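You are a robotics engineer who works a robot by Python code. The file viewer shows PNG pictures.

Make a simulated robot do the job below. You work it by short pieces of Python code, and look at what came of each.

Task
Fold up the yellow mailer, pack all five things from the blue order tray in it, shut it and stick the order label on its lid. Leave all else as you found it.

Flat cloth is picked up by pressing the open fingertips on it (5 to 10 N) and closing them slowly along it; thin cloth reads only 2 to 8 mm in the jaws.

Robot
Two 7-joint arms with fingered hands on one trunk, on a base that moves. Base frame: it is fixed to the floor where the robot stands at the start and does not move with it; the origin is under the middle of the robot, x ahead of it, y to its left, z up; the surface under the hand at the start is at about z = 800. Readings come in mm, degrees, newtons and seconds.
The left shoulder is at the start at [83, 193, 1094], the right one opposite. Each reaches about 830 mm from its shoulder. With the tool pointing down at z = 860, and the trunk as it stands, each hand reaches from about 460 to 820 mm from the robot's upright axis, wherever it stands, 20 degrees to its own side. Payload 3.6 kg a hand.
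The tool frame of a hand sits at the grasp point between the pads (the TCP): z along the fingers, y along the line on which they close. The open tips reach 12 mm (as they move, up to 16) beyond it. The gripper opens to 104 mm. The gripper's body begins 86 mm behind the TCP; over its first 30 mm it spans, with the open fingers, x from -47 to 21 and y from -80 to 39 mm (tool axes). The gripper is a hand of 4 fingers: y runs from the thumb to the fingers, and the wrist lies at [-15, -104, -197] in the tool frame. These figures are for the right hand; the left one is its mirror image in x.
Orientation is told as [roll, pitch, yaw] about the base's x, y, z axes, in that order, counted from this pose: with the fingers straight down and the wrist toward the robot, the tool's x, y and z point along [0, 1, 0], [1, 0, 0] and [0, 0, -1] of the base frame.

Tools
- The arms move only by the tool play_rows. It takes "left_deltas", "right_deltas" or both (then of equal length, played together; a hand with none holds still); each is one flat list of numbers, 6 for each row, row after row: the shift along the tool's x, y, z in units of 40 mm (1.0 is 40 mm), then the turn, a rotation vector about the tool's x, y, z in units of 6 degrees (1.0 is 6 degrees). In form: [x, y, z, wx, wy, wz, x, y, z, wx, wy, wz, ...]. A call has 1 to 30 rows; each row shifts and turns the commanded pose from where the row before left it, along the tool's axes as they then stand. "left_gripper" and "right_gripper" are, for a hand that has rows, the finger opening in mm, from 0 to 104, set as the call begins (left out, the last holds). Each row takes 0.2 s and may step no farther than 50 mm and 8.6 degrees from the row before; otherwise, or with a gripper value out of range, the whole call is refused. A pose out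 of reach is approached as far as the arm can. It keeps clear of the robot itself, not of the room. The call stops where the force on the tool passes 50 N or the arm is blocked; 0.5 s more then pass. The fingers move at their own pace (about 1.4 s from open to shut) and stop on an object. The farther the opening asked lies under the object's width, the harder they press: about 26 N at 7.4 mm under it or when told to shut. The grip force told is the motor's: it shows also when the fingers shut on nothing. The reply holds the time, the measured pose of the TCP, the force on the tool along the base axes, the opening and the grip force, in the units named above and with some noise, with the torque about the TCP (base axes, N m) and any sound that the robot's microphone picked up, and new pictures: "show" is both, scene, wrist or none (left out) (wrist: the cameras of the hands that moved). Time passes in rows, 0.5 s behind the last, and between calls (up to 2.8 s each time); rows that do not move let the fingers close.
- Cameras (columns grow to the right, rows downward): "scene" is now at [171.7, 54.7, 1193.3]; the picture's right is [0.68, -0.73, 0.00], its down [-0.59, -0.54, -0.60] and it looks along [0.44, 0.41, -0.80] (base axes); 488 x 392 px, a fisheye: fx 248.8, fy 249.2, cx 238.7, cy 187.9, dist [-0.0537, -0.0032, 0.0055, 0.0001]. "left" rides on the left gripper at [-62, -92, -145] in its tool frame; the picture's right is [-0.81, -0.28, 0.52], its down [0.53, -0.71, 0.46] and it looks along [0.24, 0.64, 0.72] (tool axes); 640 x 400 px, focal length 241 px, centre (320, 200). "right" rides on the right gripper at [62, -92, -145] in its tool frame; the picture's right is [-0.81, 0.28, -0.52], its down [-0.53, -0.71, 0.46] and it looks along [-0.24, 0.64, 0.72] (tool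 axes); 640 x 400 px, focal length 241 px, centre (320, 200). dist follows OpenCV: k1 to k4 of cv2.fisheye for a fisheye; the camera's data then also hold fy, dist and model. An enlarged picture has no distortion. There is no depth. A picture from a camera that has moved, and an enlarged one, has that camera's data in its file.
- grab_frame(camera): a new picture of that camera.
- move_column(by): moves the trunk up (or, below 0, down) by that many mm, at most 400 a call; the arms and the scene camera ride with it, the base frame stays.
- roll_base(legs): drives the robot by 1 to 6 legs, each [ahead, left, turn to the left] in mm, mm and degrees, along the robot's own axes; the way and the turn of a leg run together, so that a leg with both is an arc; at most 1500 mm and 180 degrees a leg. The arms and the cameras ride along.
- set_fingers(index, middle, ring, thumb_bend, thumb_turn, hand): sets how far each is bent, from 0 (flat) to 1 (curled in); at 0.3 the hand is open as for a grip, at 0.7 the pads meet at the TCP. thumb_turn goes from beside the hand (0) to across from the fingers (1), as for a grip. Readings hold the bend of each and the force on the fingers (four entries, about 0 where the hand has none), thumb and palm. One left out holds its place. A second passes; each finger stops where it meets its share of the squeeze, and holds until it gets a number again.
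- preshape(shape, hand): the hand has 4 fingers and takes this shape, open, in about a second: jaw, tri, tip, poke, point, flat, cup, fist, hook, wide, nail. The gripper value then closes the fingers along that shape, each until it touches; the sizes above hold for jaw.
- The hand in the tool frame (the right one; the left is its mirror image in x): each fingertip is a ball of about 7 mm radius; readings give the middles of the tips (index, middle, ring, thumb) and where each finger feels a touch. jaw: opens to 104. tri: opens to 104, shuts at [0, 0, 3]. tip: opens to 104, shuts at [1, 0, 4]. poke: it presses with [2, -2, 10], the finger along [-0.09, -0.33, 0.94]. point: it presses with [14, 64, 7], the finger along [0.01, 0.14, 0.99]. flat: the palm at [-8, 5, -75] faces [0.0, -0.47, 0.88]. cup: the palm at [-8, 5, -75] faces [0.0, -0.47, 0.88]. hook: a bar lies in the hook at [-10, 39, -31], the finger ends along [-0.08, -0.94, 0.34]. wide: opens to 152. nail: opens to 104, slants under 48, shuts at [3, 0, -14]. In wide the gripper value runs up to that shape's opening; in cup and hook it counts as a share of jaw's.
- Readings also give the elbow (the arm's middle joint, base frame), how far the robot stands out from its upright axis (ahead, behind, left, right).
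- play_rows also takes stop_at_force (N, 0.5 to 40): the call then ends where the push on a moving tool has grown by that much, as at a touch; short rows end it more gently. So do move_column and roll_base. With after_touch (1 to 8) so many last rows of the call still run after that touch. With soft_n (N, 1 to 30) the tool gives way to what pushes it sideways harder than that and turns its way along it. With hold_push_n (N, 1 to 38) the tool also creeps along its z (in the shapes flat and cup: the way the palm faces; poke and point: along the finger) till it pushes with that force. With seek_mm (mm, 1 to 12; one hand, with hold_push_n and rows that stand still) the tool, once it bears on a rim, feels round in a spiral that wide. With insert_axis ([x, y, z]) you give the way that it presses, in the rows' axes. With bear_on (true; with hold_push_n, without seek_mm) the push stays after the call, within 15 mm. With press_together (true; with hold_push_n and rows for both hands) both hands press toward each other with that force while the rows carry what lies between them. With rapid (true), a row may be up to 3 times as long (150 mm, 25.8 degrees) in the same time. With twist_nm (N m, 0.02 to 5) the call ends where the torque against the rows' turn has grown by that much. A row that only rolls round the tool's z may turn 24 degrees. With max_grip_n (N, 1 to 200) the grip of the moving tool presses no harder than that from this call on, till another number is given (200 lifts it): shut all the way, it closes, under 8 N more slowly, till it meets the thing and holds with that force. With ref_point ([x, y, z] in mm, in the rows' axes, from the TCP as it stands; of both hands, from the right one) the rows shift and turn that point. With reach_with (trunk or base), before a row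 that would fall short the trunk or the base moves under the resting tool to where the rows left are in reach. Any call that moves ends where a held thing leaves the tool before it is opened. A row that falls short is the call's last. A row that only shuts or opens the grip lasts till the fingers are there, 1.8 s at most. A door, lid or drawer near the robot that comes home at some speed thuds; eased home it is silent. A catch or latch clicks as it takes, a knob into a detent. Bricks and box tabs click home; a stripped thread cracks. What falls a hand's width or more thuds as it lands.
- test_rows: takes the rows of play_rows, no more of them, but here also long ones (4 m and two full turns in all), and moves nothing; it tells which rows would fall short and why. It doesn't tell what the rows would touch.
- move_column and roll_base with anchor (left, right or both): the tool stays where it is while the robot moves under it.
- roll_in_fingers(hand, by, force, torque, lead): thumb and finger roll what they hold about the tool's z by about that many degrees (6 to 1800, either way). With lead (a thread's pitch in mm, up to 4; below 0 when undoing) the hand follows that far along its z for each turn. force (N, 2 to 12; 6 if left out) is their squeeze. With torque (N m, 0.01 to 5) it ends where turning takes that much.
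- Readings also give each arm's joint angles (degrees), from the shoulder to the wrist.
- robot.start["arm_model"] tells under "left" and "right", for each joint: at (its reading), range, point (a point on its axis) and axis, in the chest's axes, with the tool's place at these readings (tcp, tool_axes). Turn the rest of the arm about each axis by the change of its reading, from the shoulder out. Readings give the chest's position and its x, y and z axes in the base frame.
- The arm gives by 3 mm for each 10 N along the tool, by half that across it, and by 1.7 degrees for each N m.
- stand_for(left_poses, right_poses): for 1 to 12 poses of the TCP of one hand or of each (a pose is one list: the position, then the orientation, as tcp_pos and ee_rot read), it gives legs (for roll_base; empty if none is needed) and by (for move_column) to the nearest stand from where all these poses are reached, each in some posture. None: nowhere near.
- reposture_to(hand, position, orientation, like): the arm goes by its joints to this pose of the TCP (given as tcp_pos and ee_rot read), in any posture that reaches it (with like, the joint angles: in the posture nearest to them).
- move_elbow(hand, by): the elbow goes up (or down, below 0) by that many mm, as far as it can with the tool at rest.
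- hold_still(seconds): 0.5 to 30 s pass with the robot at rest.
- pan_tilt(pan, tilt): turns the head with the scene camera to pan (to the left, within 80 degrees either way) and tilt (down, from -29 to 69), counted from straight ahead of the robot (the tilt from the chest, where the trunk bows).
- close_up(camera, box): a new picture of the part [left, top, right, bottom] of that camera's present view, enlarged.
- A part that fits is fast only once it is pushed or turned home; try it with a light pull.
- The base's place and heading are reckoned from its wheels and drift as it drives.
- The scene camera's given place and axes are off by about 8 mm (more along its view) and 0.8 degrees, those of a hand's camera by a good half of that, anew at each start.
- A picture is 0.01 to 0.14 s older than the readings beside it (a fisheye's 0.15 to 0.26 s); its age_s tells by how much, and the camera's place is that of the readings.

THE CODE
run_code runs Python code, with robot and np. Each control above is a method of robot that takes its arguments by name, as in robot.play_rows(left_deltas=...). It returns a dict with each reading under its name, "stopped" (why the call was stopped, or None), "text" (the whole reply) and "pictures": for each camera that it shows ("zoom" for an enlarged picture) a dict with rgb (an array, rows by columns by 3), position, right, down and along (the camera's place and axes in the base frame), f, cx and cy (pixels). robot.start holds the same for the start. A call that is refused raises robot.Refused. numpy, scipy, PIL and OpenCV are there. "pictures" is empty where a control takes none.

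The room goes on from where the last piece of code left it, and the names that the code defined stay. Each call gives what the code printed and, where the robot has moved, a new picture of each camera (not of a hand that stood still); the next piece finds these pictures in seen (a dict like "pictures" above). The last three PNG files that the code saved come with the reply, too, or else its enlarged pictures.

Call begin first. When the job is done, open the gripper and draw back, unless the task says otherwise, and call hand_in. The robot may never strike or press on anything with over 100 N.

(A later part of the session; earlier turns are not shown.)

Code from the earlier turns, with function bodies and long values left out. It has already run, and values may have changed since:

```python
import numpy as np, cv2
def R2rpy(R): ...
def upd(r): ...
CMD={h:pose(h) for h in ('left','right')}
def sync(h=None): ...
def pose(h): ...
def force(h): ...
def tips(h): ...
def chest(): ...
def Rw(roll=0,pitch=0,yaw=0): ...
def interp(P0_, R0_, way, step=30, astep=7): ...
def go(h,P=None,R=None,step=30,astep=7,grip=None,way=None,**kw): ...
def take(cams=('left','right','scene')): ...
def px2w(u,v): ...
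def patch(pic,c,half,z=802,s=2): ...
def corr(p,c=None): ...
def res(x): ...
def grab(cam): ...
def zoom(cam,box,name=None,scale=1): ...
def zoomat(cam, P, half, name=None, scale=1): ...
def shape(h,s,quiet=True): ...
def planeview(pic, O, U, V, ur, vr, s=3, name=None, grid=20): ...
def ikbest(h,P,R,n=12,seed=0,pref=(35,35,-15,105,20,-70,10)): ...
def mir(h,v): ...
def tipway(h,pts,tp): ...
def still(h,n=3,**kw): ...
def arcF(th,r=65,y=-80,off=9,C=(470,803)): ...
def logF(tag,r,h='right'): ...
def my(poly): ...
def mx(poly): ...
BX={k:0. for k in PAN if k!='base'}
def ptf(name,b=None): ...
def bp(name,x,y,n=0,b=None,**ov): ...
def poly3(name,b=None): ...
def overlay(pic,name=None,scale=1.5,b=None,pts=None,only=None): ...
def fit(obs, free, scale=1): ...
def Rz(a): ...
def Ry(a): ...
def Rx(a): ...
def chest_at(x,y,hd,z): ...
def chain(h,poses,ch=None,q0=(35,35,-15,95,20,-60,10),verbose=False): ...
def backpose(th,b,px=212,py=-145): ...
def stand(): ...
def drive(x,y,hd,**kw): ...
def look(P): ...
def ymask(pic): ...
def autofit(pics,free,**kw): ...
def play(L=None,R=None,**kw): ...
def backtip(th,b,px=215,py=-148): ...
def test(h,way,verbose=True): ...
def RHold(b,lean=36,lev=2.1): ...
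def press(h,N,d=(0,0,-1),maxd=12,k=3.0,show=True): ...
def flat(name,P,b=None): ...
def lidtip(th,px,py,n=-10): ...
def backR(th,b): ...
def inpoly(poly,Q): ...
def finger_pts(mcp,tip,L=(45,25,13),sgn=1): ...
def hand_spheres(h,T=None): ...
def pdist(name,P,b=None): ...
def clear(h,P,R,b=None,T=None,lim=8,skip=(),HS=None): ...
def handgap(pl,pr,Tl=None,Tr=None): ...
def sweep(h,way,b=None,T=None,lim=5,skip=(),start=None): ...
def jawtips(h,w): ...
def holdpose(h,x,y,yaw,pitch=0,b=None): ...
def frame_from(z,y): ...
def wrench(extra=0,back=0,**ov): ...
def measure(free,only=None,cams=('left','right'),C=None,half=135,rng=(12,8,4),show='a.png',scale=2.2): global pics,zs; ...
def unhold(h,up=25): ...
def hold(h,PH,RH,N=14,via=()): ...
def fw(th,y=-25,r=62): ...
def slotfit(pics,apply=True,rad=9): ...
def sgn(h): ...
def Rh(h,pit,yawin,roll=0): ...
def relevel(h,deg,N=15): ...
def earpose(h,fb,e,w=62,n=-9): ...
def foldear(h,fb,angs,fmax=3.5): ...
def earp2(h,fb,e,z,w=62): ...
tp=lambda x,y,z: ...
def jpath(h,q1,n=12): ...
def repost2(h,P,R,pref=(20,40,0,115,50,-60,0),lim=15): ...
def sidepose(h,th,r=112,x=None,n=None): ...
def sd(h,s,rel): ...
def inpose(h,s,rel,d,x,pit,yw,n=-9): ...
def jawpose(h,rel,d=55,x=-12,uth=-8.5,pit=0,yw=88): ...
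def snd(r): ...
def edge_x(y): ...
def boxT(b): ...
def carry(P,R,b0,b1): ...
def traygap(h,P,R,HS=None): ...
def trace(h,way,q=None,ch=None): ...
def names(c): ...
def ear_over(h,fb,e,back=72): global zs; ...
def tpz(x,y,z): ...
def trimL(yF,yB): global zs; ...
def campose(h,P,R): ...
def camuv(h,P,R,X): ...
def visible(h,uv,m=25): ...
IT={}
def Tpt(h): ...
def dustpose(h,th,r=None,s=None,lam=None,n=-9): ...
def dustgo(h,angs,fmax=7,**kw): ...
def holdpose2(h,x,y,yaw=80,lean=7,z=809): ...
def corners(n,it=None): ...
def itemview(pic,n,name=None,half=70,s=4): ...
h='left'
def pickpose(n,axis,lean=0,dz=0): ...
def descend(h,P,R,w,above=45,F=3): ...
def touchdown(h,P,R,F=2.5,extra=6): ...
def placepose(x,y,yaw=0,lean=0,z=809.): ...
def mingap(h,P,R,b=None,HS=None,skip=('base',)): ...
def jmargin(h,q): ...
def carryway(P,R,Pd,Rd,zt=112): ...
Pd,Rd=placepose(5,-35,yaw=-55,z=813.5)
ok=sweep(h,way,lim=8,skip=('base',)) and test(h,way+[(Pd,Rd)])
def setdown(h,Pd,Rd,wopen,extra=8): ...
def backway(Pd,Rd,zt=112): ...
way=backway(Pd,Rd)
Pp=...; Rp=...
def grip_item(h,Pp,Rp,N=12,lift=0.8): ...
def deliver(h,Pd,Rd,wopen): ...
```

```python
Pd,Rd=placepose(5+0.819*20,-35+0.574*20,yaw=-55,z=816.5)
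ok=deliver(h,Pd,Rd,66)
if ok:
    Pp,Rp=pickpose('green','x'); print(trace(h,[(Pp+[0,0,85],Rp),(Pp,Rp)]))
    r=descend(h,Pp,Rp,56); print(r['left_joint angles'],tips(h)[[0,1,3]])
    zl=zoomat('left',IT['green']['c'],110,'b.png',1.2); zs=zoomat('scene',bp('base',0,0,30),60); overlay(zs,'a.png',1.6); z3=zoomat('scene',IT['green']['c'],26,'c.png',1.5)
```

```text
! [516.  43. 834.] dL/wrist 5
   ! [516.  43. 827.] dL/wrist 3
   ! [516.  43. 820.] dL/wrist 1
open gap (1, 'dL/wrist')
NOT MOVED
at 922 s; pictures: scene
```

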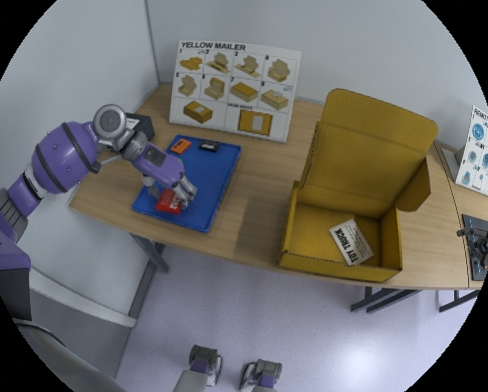

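```python
Pd,Rd=placepose(5-0.819*19,-35-0.574*19,yaw=-55,z=816.5)
ok=deliver(h,Pd,Rd,66)
if ok:
    Pp,Rp=pickpose('green','x'); print(trace(h,[(Pp+[0,0,85],Rp),(Pp,Rp)]))
    r=descend(h,Pp,Rp,56); print(r['left_joint angles'],tips(h)[[0,1,3]])
    zl=zoomat('left',IT['green']['c'],110,'b.png',1.2); zs=zoomat('scene',bp('base',0,0,30),60); overlay(zs,'a.png',1.6); z3=zoomat('scene',IT['green']['c'],26,'c.png',1.5)
```

```text
open gap (19, 'iR/idx1')
49.6 None [79.3, -2.1, -65.9, 102.7, 34.7, -85.2, 27.5]
49.6 None [6.0, 5.9, 0.0, 0.0, 11.8, 0.0]
down [502.5 -14.2 817.5] [6.0, 6.0, 0.0, 0.2, 12.1, 0.0] [[-8.2, 27.3, 4.0], [9.2, 26.8, 3.7], None, [-0.5, -29.0, 2.9]] [ 0.1 -0.1 -0.5] [0.0, 0.0, 0.1, 0.1, 0.0, 0.1] stopped in row 8 (left hand): the force on the tool changed by as much as was asked; the commanded pose now lies on the row's line, as far along as the tool got
  open 66.2 [0.0, 0.0, 0.0, 0.0, 0.0, 0.1] []
  (resync left by 4.2 mm 0.2 deg)
[550. 517. 899.] [ 63.  59. -35. 109.  48. -70.  32.] 0.0 0.0
[550. 517. 814.] [ 56.  55. -38. 103.  41. -59.  32.] 0.0 0.0
[ 55.7  55.4 -38.5 102.6  40.8 -59.2  32.1]
[60.8, 58.9, -44.7, 104.3, 42.7, -58.2, 35.6] [[584.2 509.4 824.1]
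 [583.7 528.2 824.4]
 [513.8 515.2 825.5]]
at 947 s; pictures: scene, left, b.png, a.png, c.png
```

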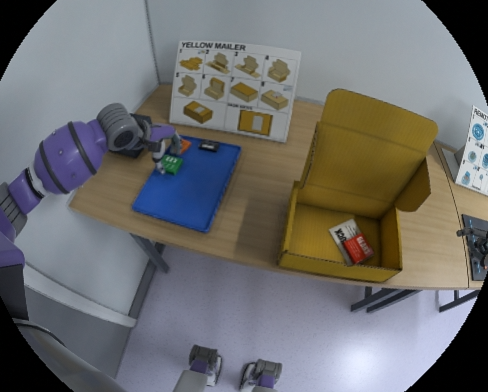

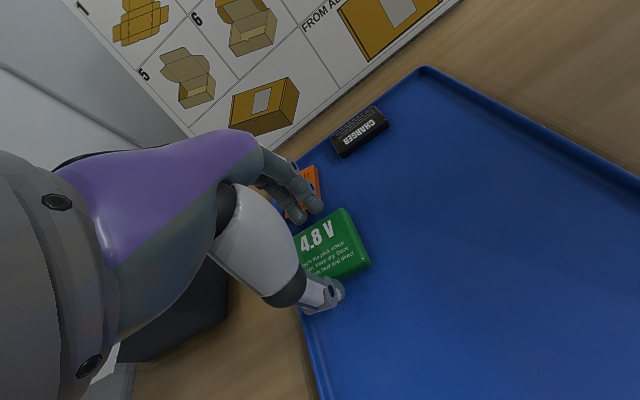

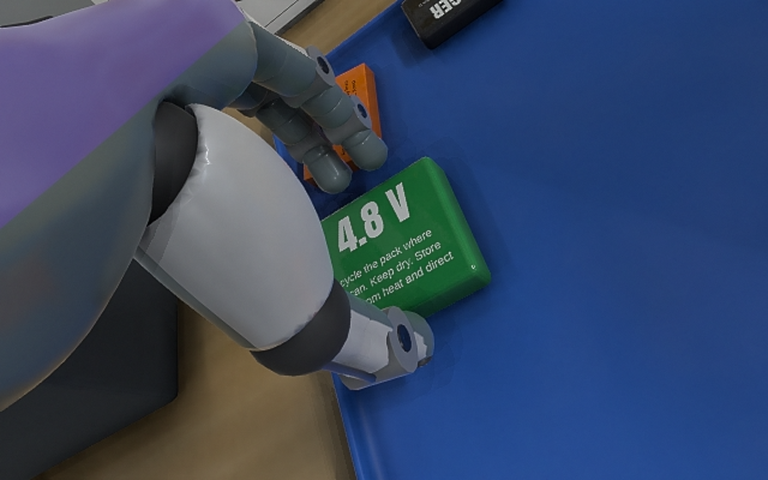

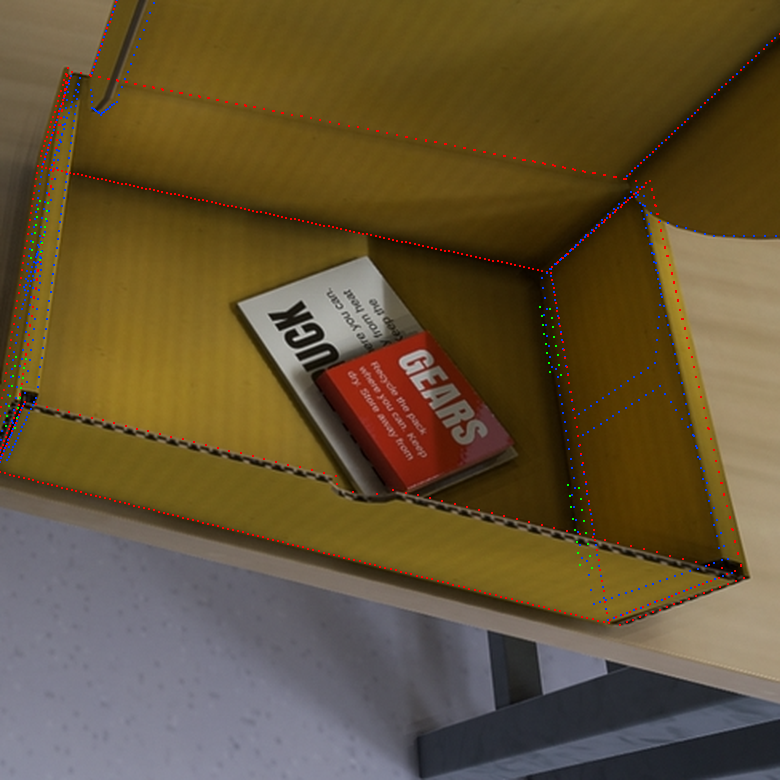

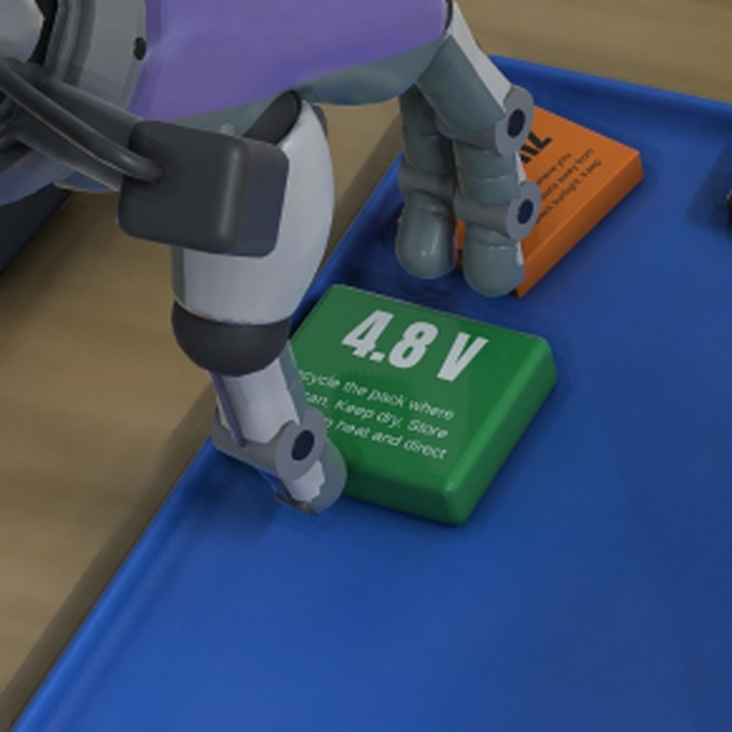

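```python
r=grip_item(h,Pp+[0.5,0,0],Rp,N=14)
if 42<r['left_grip_width']<52:
    for x,y,yw in ((-12,52,-45),(-10,55,-40),(-14,50,-50)):
        Pd,Rd=placepose(x,y,yaw=yw,z=813); print(x,y,yw,mingap(h,Pd,Rd),mingap(h,bp('base',x-8,y,112),Rd))
    Pd,Rd=placepose(-12,52,yaw=-45,z=813)
    ok=deliver(h,Pd,Rd,58)
    if ok:
        Pp,Rp=pickpose('orange','x'); print(trace(h,[(Pp+[0,0,85],Rp),(Pp,Rp)]))
        r=descend(h,Pp,Rp,57); print(r['left_joint angles'],tips(h)[[0,1,3]])
        zl=zoomat('left',IT['orange']['c'],110,'b.png',1.2); zs=zoomat('scene',bp('base',0,0,30),60); overlay(zs,'a.png',1.6); z3=zoomat('scene',IT['orange']['c'],24,'c.png',1.5)
```

```text
touch [585.2 509.7 811.7] [0.1, 0.1, 0.1, 0.0, 0.3, 0.1] [None, None, None, [-3.6, -40.2, 11.7]] [-0.4 -0.1  0.1] [0.0, 0.1, 0.0, 0.0, 0.0, 0.1] stopped in row 7 (left hand): the force on the tool changed by as much as was asked; the commanded pose now lies on the row's line, as far along as the tool got
    [[585.2, 509.7, 811.7], [584.6, 528.5, 812.1], [514.7, 515.5, 813.1]]
shut [578.5 509.1 814.3] [6.9, 6.6, 0.0, 0.1, 13.2, 0.0] [[-9.3, 23.6, 4.2], [8.8, 24.5, 3.4], None, [-0.5, -26.0, 2.6]] [0.6 0.2 0.1] [0.0, 0.0, 0.0, 0.0, 0.0, 0.0] 
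   width 44.1 [[578.5, 509.1, 814.3], [578.4, 527.1, 815.1], [519.3, 515.5, 815.3]]
lift [579.9 508.9 827.9] [6.7, 6.5, 0.1, 0.0, 13.2, 0.1] [[-8.6, 23.8, 3.7], [7.8, 24.0, 3.4], None, [0.2, -25.3, 2.7]] [ 0.   0.1 -1.3] [0.0, 0.0, 0.1, 0.0, 0.0, 0.0] 
   width 44.2 []
-12 52 -45 (18, 'dL/palm') (20, 'dL/palm')
-10 55 -40 (18, 'dL/palm') (17, 'dL/palm')
-14 50 -50 (16, 'dL/palm') (21, 'dL/palm')
   ! [474. 114. 817.] table/idx3 5
open gap (18, 'dL/palm')
43.4 None [77.9, 13.5, -65.1, 119.3, 34.2, -89.5, 37.9]
43.4 None [6.9, 7.0, 0.0, 0.0, 13.7, 0.0]
down [492.5  87.1 812.8] [7.2, 7.0, 0.0, 0.0, 14.2, 0.0] [[-8.0, 24.1, 3.6], [9.6, 24.3, 3.8], None, [-0.6, -26.3, 3.2]] [-0.8  0.4  0.6] [0.1, 0.0, 0.1, 0.0, 0.1, 0.0] stopped in row 8 (left hand): the force on the tool changed by as much as was asked; the commanded pose now lies on the row's line, as far along as the tool got
  open 57.5 [0.2, 0.0, 0.0, 0.1, 0.0, 0.0] []
  (resync left by 2.9 mm 0.3 deg)
[623. 525. 899.] [ 77.  50. -43.  87.  58. -65.  10.] 0.0 0.0
[623. 525. 814.] [ 70.  47. -45.  80.  55. -54.   7.] 0.0 0.0
[ 70.5  46.8 -45.4  80.3  55.  -53.9   7.2]
  (resync left by 2.7 mm 0.5 deg)
[72.3, 47.7, -46.8, 81.2, 55.8, -55.1, 8.5] [[657.8 511.4 820.9]
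 [660.3 529.2 821.1]
 [586.7 529.7 822.5]]
at 979 s; pictures: scene, left, b.png, a.png, c.png
```

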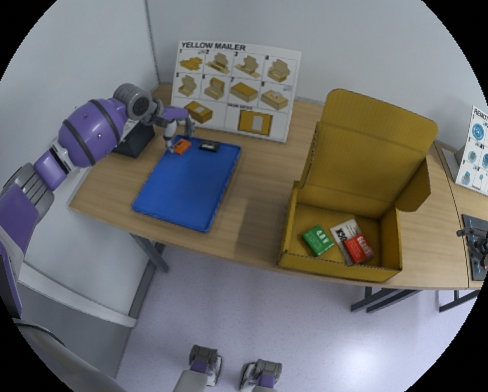

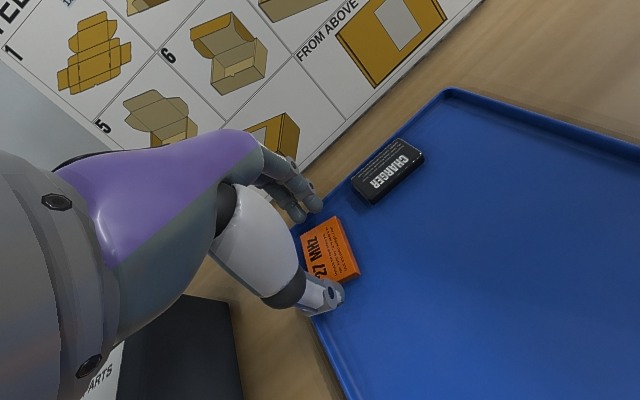

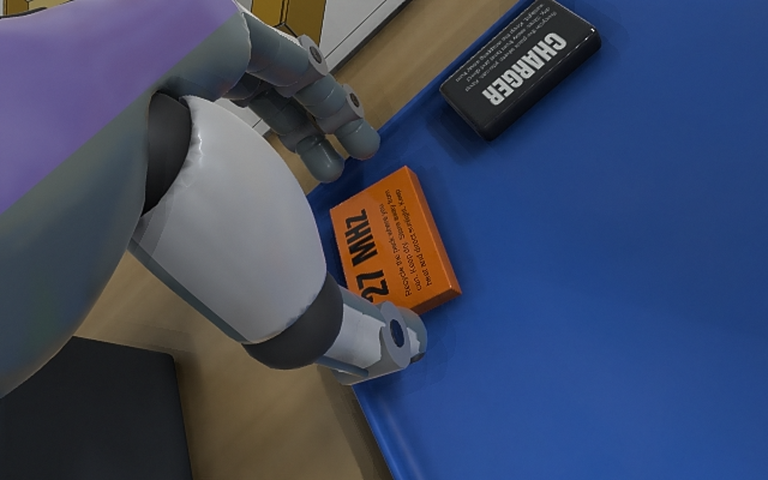

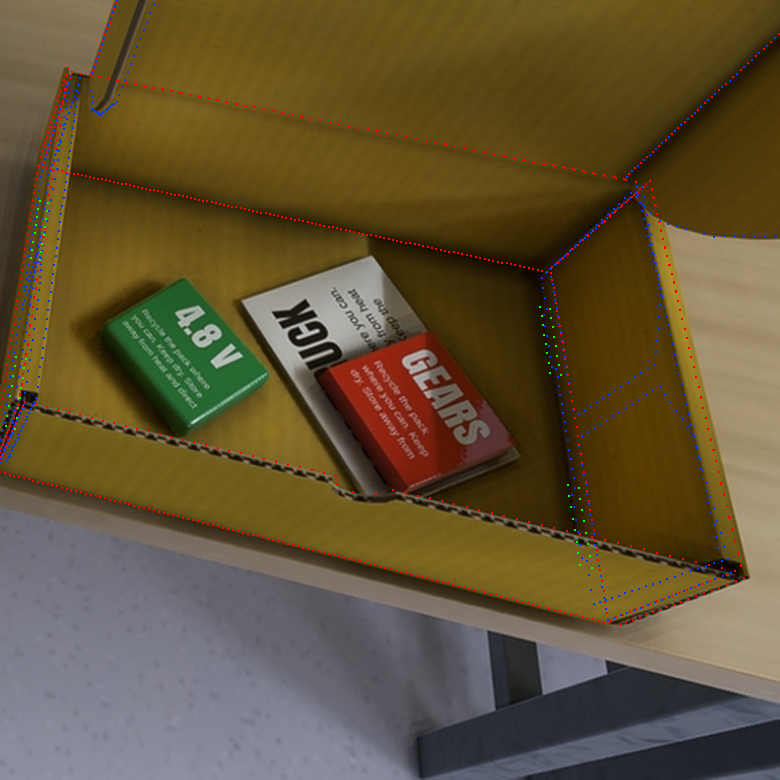

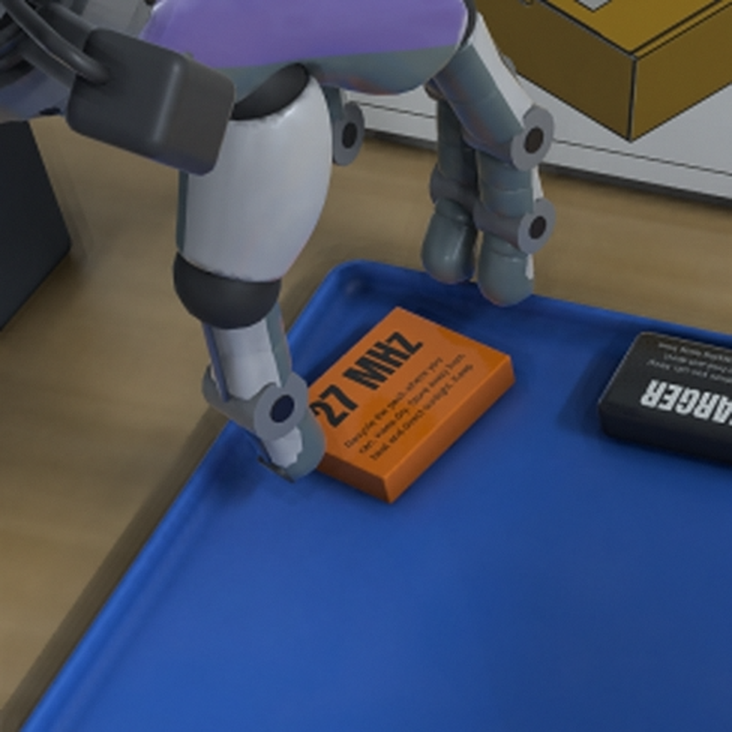

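```python
r=grip_item(h,Pp+[-1.5,0,0],Rp,N=10,lift=0.3)
zl=zoomat('left',IT['orange']['c'],110,'b.png',1.2)
for x,y,yw in ((31,-16,-35),(31,-16,-45),(28,-14,-40)):
    Pd,Rd=placepose(x,y,yaw=yw,z=816); print(x,y,yw,mingap(h,Pd,Rd),mingap(h,bp('base',x-8,y,112),Rd))
```

```text
touch [656.6 512.4 817. ] [0.1, 0.7, 0.0, 0.0, 0.0, 0.0] [None, [12.8, 37.7, 10.1], None, None] [-0.6  0.6 -0.4] [0.1, 0.0, 0.0, 0.0, 0.0, 0.0] stopped in row 4 (left hand): the force on the tool changed by as much as was asked; the commanded pose now lies on the row's line, as far along as the tool got
    [[656.6, 512.4, 817.0], [658.7, 530.9, 817.1], [585.4, 530.6, 817.9]]
shut [641.6 514.8 821.6] [2.9, 6.0, 0.0, 0.0, 8.3, 0.0] [[-12.3, 21.5, 11.3], [6.4, 21.5, 10.6], None, [3.9, -28.5, 10.5]] [-0.1  0.4  2. ] [0.0, 0.0, 0.0, 0.0, 0.2, 0.1] 
   width 34.7 [[641.6, 514.8, 821.6], [647.1, 530.1, 819.6], [596.4, 528.8, 820.8]]
lift [641.7 514.2 832.2] [2.3, 5.1, 0.0, 0.0, 7.9, 0.1] [[-12.1, 21.7, 11.1], [8.5, 22.3, 11.1], None, [4.9, -28.6, 11.4]] [ 0.4 -0.7  0. ] [0.1, 0.0, 0.1, 0.0, 0.0, 0.0] 
   width 34.4 []
31 -16 -35 (0, 'lid/palm') (9, 'lid/palm')
31 -16 -45 (-2, 'lid/palm') (7, 'lid/palm')
28 -14 -40 (2, 'lid/palm') (11, 'lid/palm')
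at 984 s; pictures: scene, left, b.png
```

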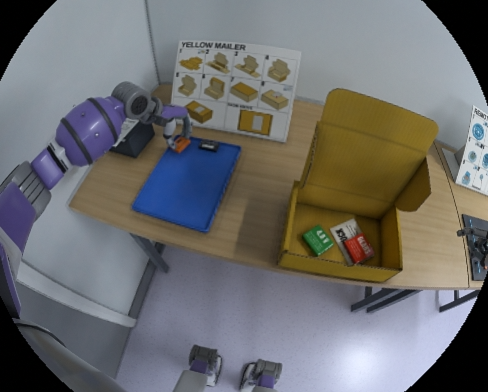

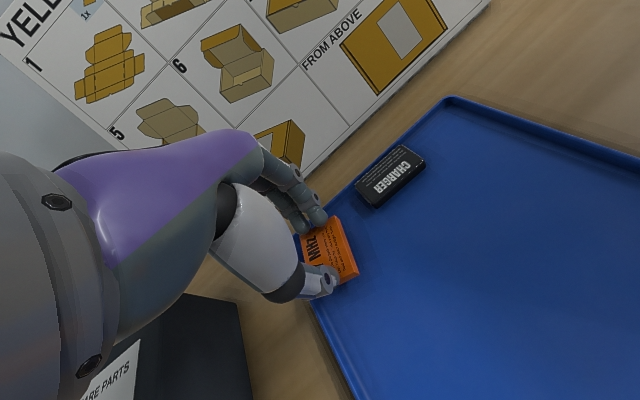

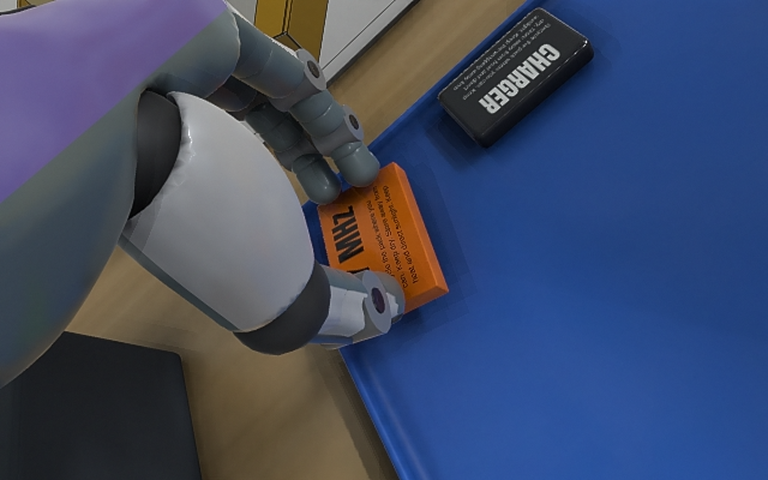

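```python
P,R=CMD[h]; r=go(h,P+[-70,-50,0],R,step=8,quiet=True); print(r['left_grip_width'],r['stopped'])
P=CMD[h][0].copy(); setdown(h,P-[0,0,10],R,60)
P=CMD[h][0].copy(); Pp=np.array([P[0],P[1]-2,814.])
r=go(h,P+[0,-2,2],R,step=3,low=True,quiet=True)
r=grip_item(h,Pp,Rp,N=10,lift=0.2)
zl=zoomat('left',Pp,110,'b.png',1.2)
for x,y,yw,ln in ((22,-12,-35,0),(22,-12,-45,8),(25,-12,-40,12),(15,0,-40,0)):
    Pd,Rd=placepose(x,y,yaw=yw,lean=ln,z=816); print(x,y,yw,mingap(h,Pd,Rd),mingap(h,bp('base',x-8,y,112),Rd))
```

```text
34.4 None
down [572.  465.3 820.7] [2.4, 5.5, 0.0, 0.0, 8.2, 0.0] [[-13.2, 20.6, 10.8], [8.0, 22.4, 10.9], None, [5.5, -28.4, 12.3]] [ 1.1 -0.1  0.1] [0.1, 0.0, 0.0, 0.1, 0.1, 0.0] stopped in row 7 (left hand): the force on the tool changed by as much as was asked; the commanded pose now lies on the row's line, as far along as the tool got
  open 59.5 [0.1, 0.0, 0.0, 0.0, 0.0, 0.1] []
touch [587.8 460.9 811.9] [0.2, 0.2, 0.0, 0.1, 0.0, 0.0] None [ 0.9 -0.8 -0.4] [0.1, 0.0, 0.0, 0.1, 0.1, 0.1] stopped in row 6 (left hand): the force on the tool changed by as much as was asked; the commanded pose now lies on the row's line, as far along as the tool got
    [[587.8, 460.9, 811.9], [591.2, 477.6, 812.9], [514.7, 479.1, 813.7]]
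shut [579.6 461.9 813.2] [4.7, 4.5, 0.1, 0.1, 9.2, 0.0] [[-7.9, 23.5, 3.9], [9.3, 25.5, 3.9], None, [0.1, -25.3, 2.6]] [-0.9 -0.3 -0.6] [0.1, 0.0, 0.0, 0.0, 0.0, 0.0] 
   width 45.2 [[579.6, 461.9, 813.2], [583.6, 479.2, 812.6], [521.3, 478.7, 813.2]]
lift [579.5 460.6 828.3] [4.5, 4.4, 0.0, 0.0, 9.0, 0.1] [[-8.1, 24.3, 4.0], [8.9, 24.5, 2.9], None, [0.7, -26.3, 2.9]] [ 0.2  1.2 -0.2] [0.0, 0.0, 0.1, 0.0, 0.0, 0.1] 
   width 45.1 []
22 -12 -35 (9, 'lid/palm') (18, 'lid/palm')
22 -12 -45 (20, 'lid/palm') (28, 'lid/palm')
25 -12 -40 (19, 'B/mid2') (26, 'lid/mid2')
15 0 -40 (15, 'lid/palm') (24, 'lid/palm')
at 997 s; pictures: scene, left, b.png
```

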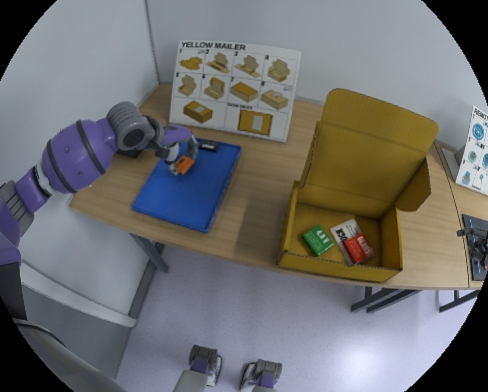

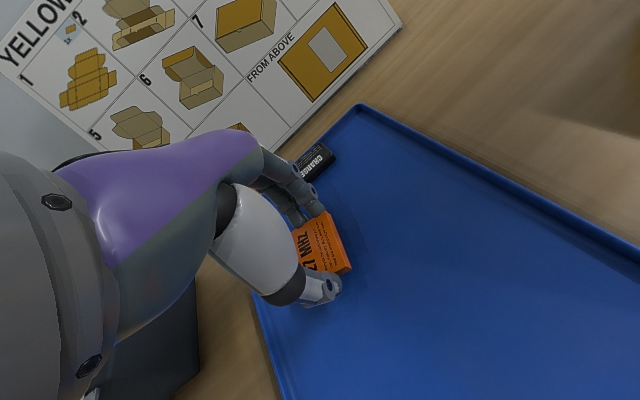

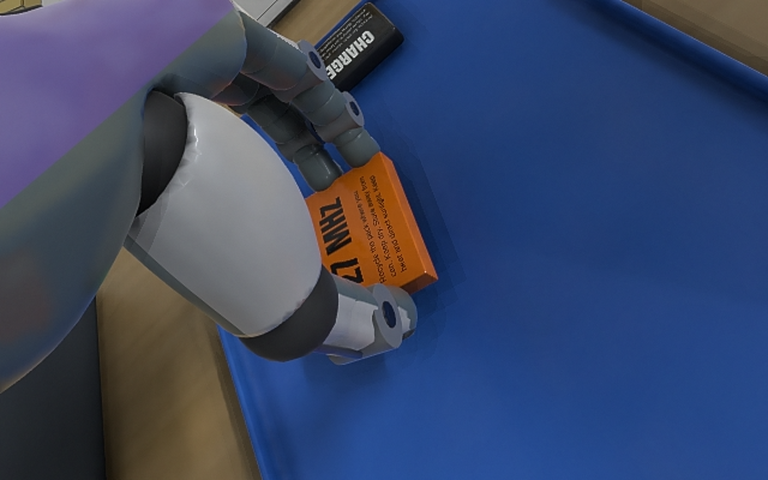

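```python
Pd,Rd=placepose(29,-16,yaw=-49,lean=9,z=818.5); print(mingap(h,Pd,Rd),mingap(h,bp('base',21,-16,112),Rd))
ok=deliver(h,Pd,Rd,58)
zs=zoomat('scene',bp('base',0,0,30),60); overlay(zs,'a.png',1.6)
TS=zoomat('scene',np.array([620,450,810.]),35); print(itemview(TS,'black','b.png',half=70,s=5)[0])
for ln in (0,10,20):
    Pp,Rp=pickpose('black','y',lean=ln); print(ln,end=' '); trace(h,[(Pp,Rp)])
```

```text
(14, 'lid/palm') (22, 'lid/palm')
open gap (12, 'B/mid2')
44.8 None [81.1, 3.5, -69.0, 106.0, 26.2, -82.1, 32.4]
44.7 None [4.5, 4.9, 0.1, 0.0, 9.4, 0.1]
down [538.3  24.5 819.1] [4.6, 4.9, 0.0, 0.0, 9.8, 0.1] [[-9.2, 24.4, 4.2], [9.1, 25.9, 4.2], None, [0.3, -26.0, 3.6]] [-0.1  0.3  0.3] [0.0, 0.0, 0.0, 0.0, 0.0, 0.0] stopped in row 8 (left hand): the force on the tool changed by as much as was asked; the commanded pose now lies on the row's line, as far along as the tool got
  open 57.8 [0.0, 0.0, 0.1, 0.0, 0.1, 0.0] []
  (resync left by 2.8 mm 0.1 deg)
(-9.5, -8, 2)
0 [651. 449. 814.] [  98.   15.  -50.   11.   89.  -84. -106.] 6.3 2.7
10 [651. 449. 814.] [  89.   25.  -48.   36.   91.  -78. -100.] 0.0 0.0
20 [650. 449. 814.] [ 81.  33. -46.  55.  92. -69. -99.] 0.0 0.0
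at 1019 s; pictures: scene, left, a.png, b.png
```

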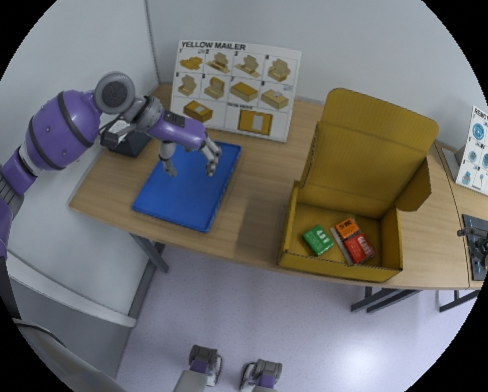

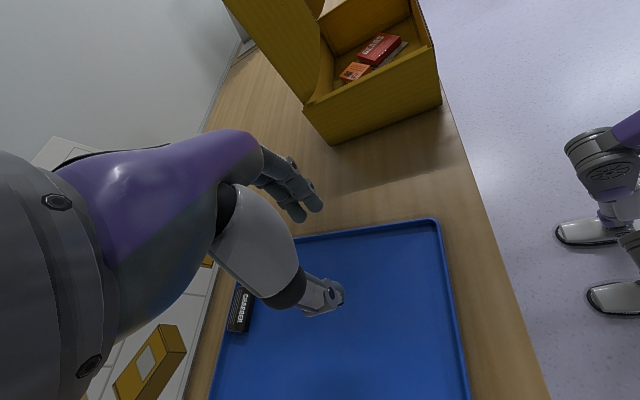

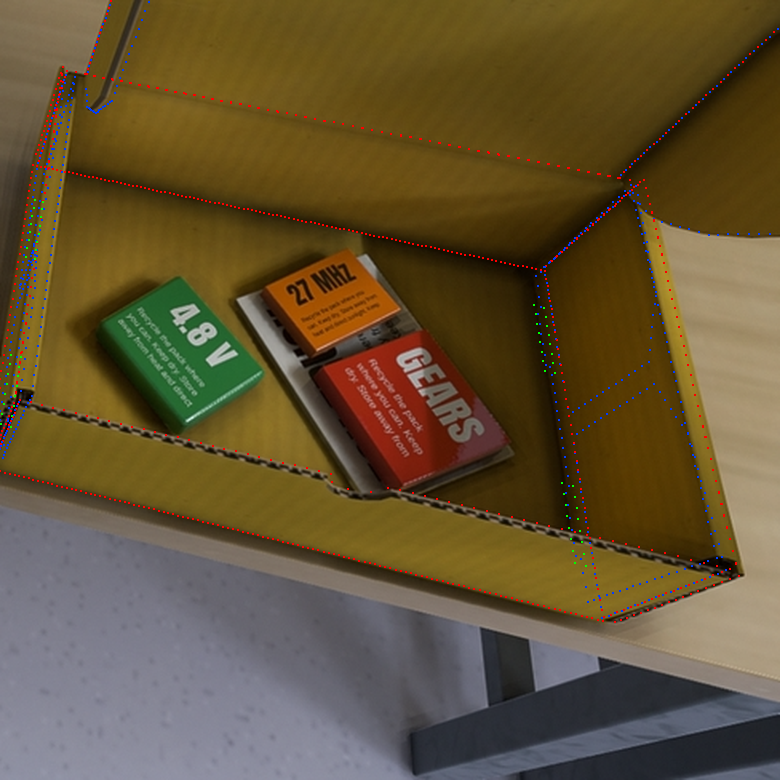

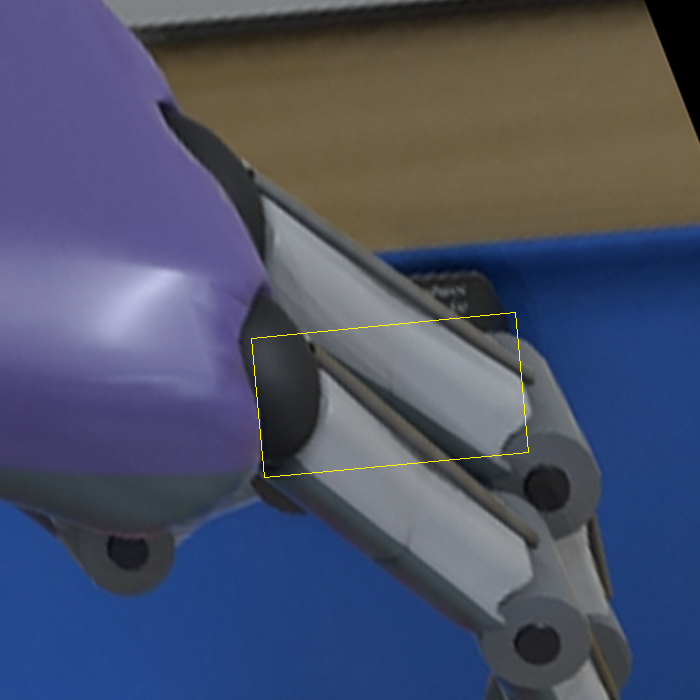

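```python
shape(h,'tip'); Pp,Rp=pickpose('black','y',lean=13); Pp=Pp+[-1,0,0]
r=descend(h,Pp,Rp,66); print(r['left_joint angles'],tips(h)[[0,3]])
zl=zoomat('left',IT['black']['c'],90,'b.png',1.3); z3=zoomat('scene',IT['black']['c'],24,'c.png',1.5)
```

```text
[86.8, 29.8, -48.6, 46.8, 92.3, -76.0, -96.0] [[653.4 408.6 825.6]
 [648.4 490.  824.6]]
at 1024 s; pictures: scene, left, b.png, c.png
```

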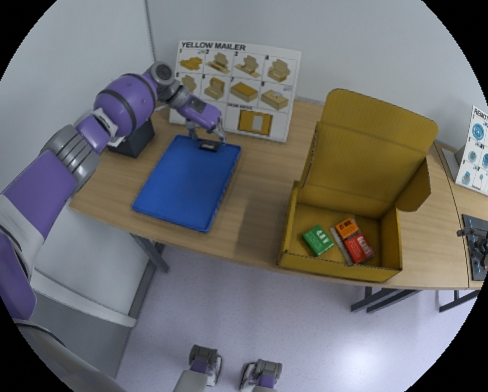

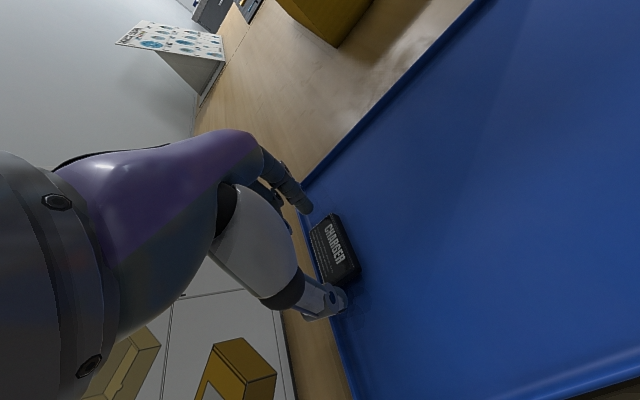

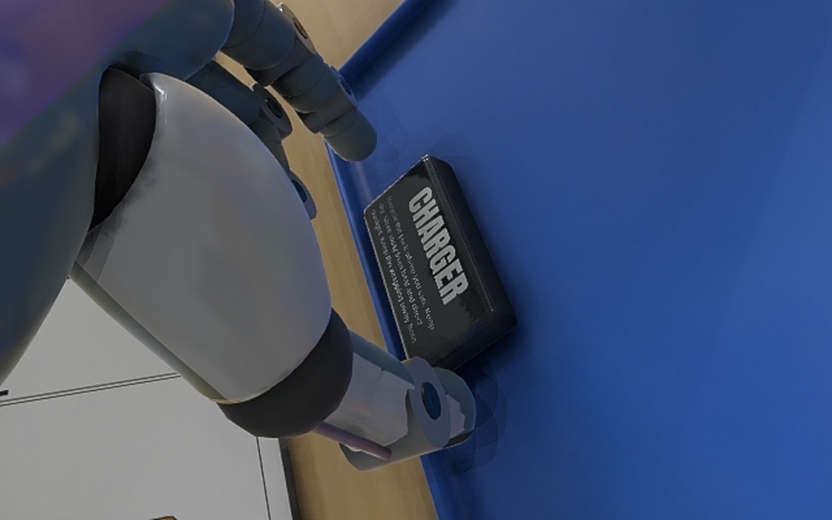

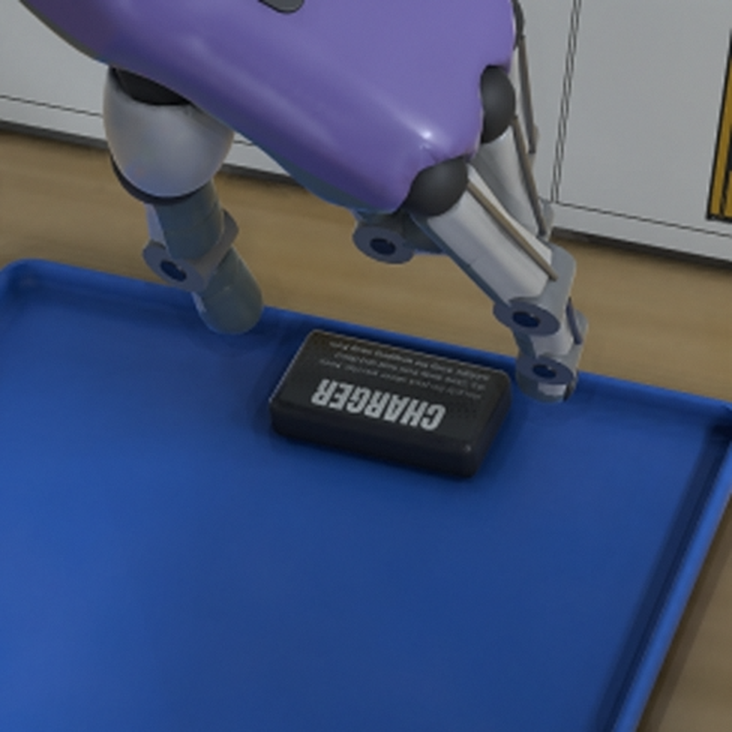

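```python
r=grip_item(h,Pp+[-1.5,0,0],Rp@Rx(0.9),N=12,lift=0.3)
zl=zoomat('left',IT['black']['c']+[0,0,14],90,'b.png',1.3)
Pd,_=placepose(-12,52,yaw=-45,z=827); Rd=Rz(BX['yaw']-45-(IT['black']['yaw']-90))@Rp; Pd=Pd+[0,0,0]
print(R2rpy(Rd),mingap(h,Pd,Rd),mingap(h,bp('base',-20,52,112),Rd))
```

```text
touch [652.3 409.2 813.6] [0.1, 0.0, 0.0, 0.1, 0.5, 0.1] [None, None, None, [-4.2, -46.3, 11.1]] [-0.1 -0.9  0. ] [0.0, 0.0, 0.0, 0.0, 0.1, 0.0] stopped in row 7 (left hand): the force on the tool changed by as much as was asked; the commanded pose now lies on the row's line, as far along as the tool got
    [[652.3, 409.2, 813.6], [646.1, 451.7, 864.9], [647.2, 490.6, 812.8]]
shut [651.6 419.2 813. ] [11.5, 0.1, 0.0, 0.1, 12.4, 0.1] [[-0.3, 26.1, 3.4], None, None, [0.0, -28.7, 3.9]] [ 0.1 -0.3  0.8] [0.0, 0.0, 0.0, 0.0, 0.0, 0.0] 
   width 47.4 [[651.6, 419.2, 813.0], [642.9, 451.6, 875.5], [647.8, 483.2, 814.1]]
lift [650.1 418.9 825.8] [11.6, 0.0, 0.0, 0.0, 11.5, 0.0] [[-0.3, 26.4, 4.1], None, None, [0.2, -28.4, 3.2]] [0.6 0.1 0.2] [0.1, 0.0, 0.1, 0.1, 0.0, 0.0] 
   width 47.4 []
[ 13.   -0.8 -38.1] (14, 'F/th1') (41, 'F/th3')
at 1031 s; pictures: scene, left, b.png
```

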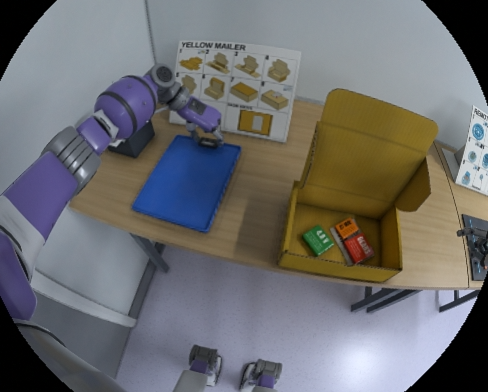

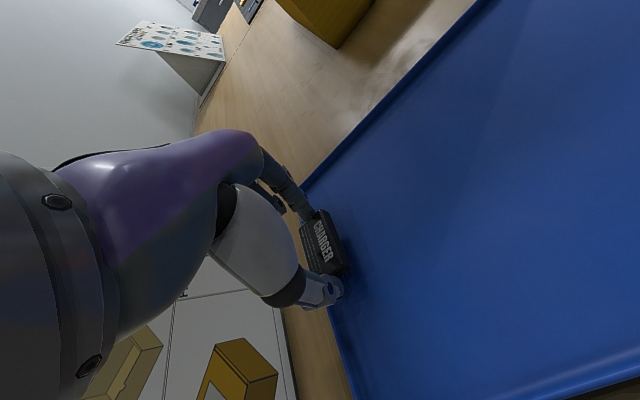

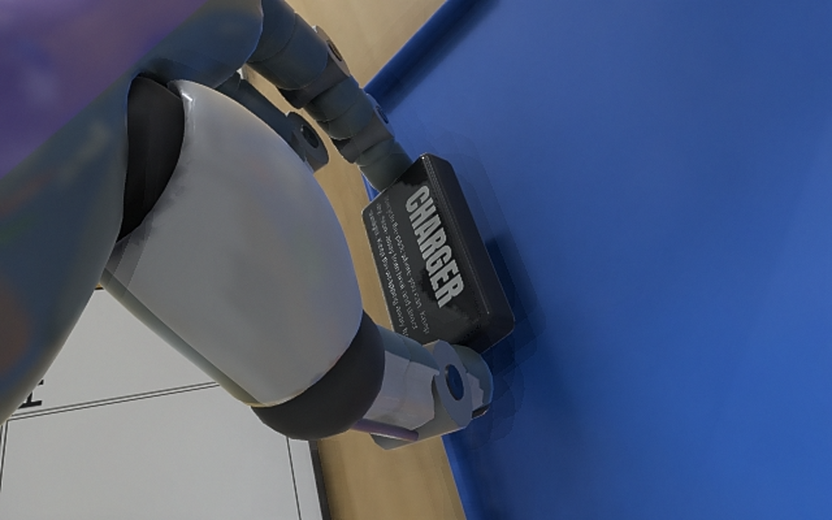

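```python
Pd=Pd+[0,0,1]
ok=deliver(h,Pd,Rd,64)
r=go(h,np.array([420,440,950.]),Rw(0,0,-40),step=25,quiet=True)
zs=zoomat('scene',bp('base',0,0,30),60); overlay(zs,'a.png',1.6)
zs2=zoomat('scene',np.array([560,450,810.]),70,'b.png',1.5)
```

```text
open gap (15, 'F/th1')
46.8 None [80.2, 9.2, -71.4, 120.5, 24.1, -97.9, 37.0]
46.8 None [11.9, 0.0, 0.0, 0.0, 11.9, 0.0]
down [498.6  95.3 827.9] [12.0, 0.1, 0.0, 0.0, 12.2, 0.0] [[-0.5, 25.8, 3.7], None, None, [1.3, -27.7, 2.5]] [-0.4 -0.3  2.1] [0.1, 0.0, 0.0, 0.1, 0.0, 0.1] stopped in row 8 (left hand): the force on the tool changed by as much as was asked; the commanded pose now lies on the row's line, as far along as the tool got
  open 66.1 [0.0, 0.0, 0.1, 0.0, 0.0, 0.0] []
at 1053 s; pictures: scene, left, a.png, b.png
```

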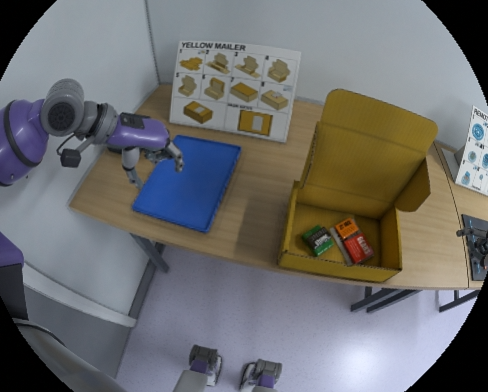

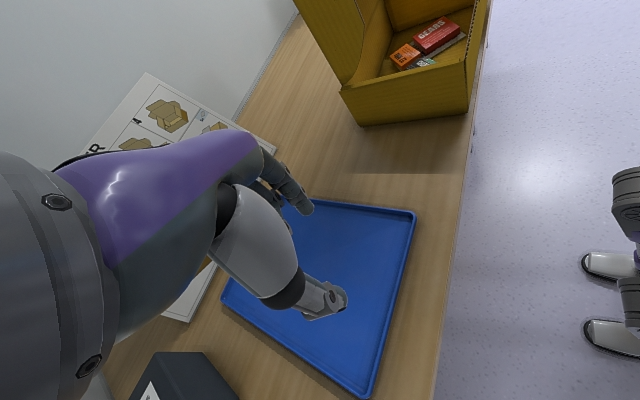

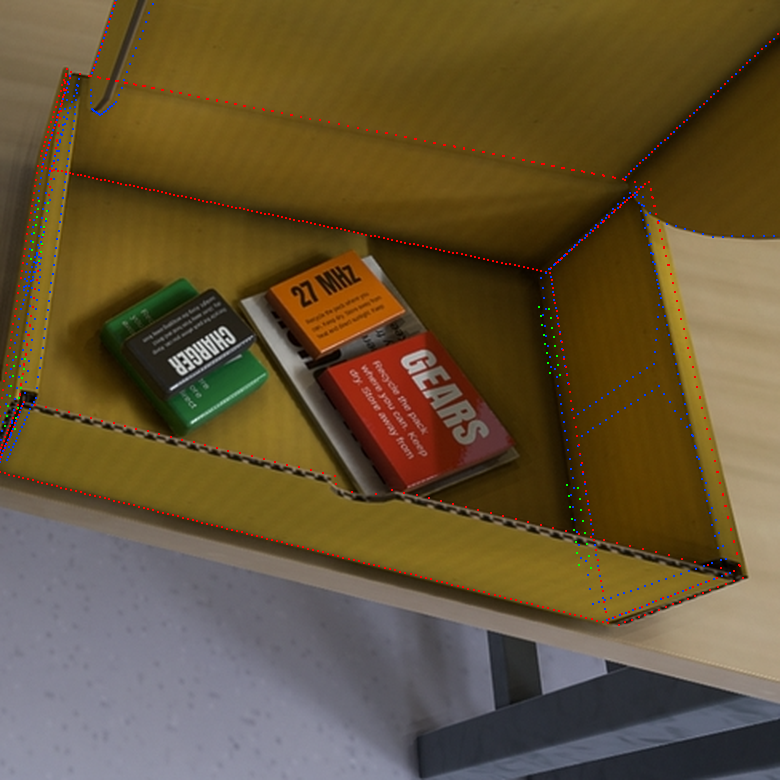

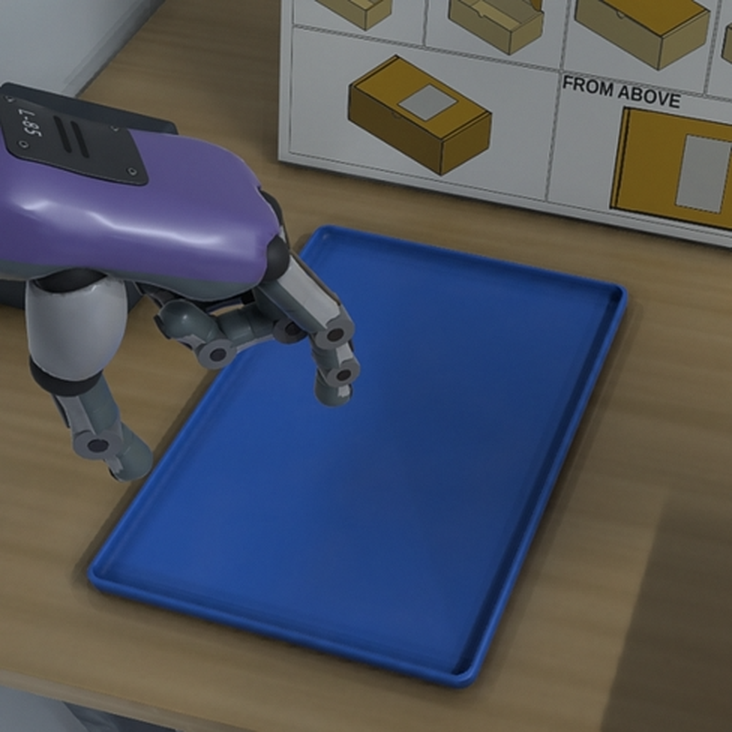

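```python
shape('left','point')
r=drive(75,10,7.0)
r=upd(robot.move_column(by=105)); sync(); print(chest()[0],r['trunk travel left (down, up)'],r['left_joint angles'],r['right_joint angles'])
look([520,65,900])
measure(['cx','cy','yaw','lid','T'],half=120,show='a.png',rng=(10,5,3))
```

```text
L p=[455.6 280.6 943.1] rpy=[ -0.1  -0.2 -41.7] F=[ 1. -0.  0.] T=[0.03, 0.03, 0.03] w=96.1 gf=0.0 ff=[0.0, 0.0, 0.0, 0.1, 0.1, 0.1] q=[ 62  80 -37 130  84 -56  -4]
R p=[ 487.1 -385.4  944.4] rpy=[ -0.1 -10.2  30.4] F=[-0.5  0.1 -0.1] T=[0.01, 0.01, -0.01] w=95.8 gf=0.1 ff=[0.1, 0.0, 0.0, 0.1, 0.0, 0.1] q=[-10  49  57 118  89 -72 -30]
  >> stops so far: 1
(array([81.1,  8.2]), 7.199999999999999)
[  85.1    9.9 1296.7] [-514.0, 22.0] [46.3, 67.3, -32.8, 120.1, 80.5, -65.2, -8.7] [-9.1, 49.4, 45.2, 112.0, 81.9, -75.8, -29.4]
{'cx': 493.8, 'cy': 63.8, 'yaw': 7.1, 'lid': 0.2, 'T': 1.7} n 328 med 1.03
at 1060 s; pictures: scene, right, left, a.png
```

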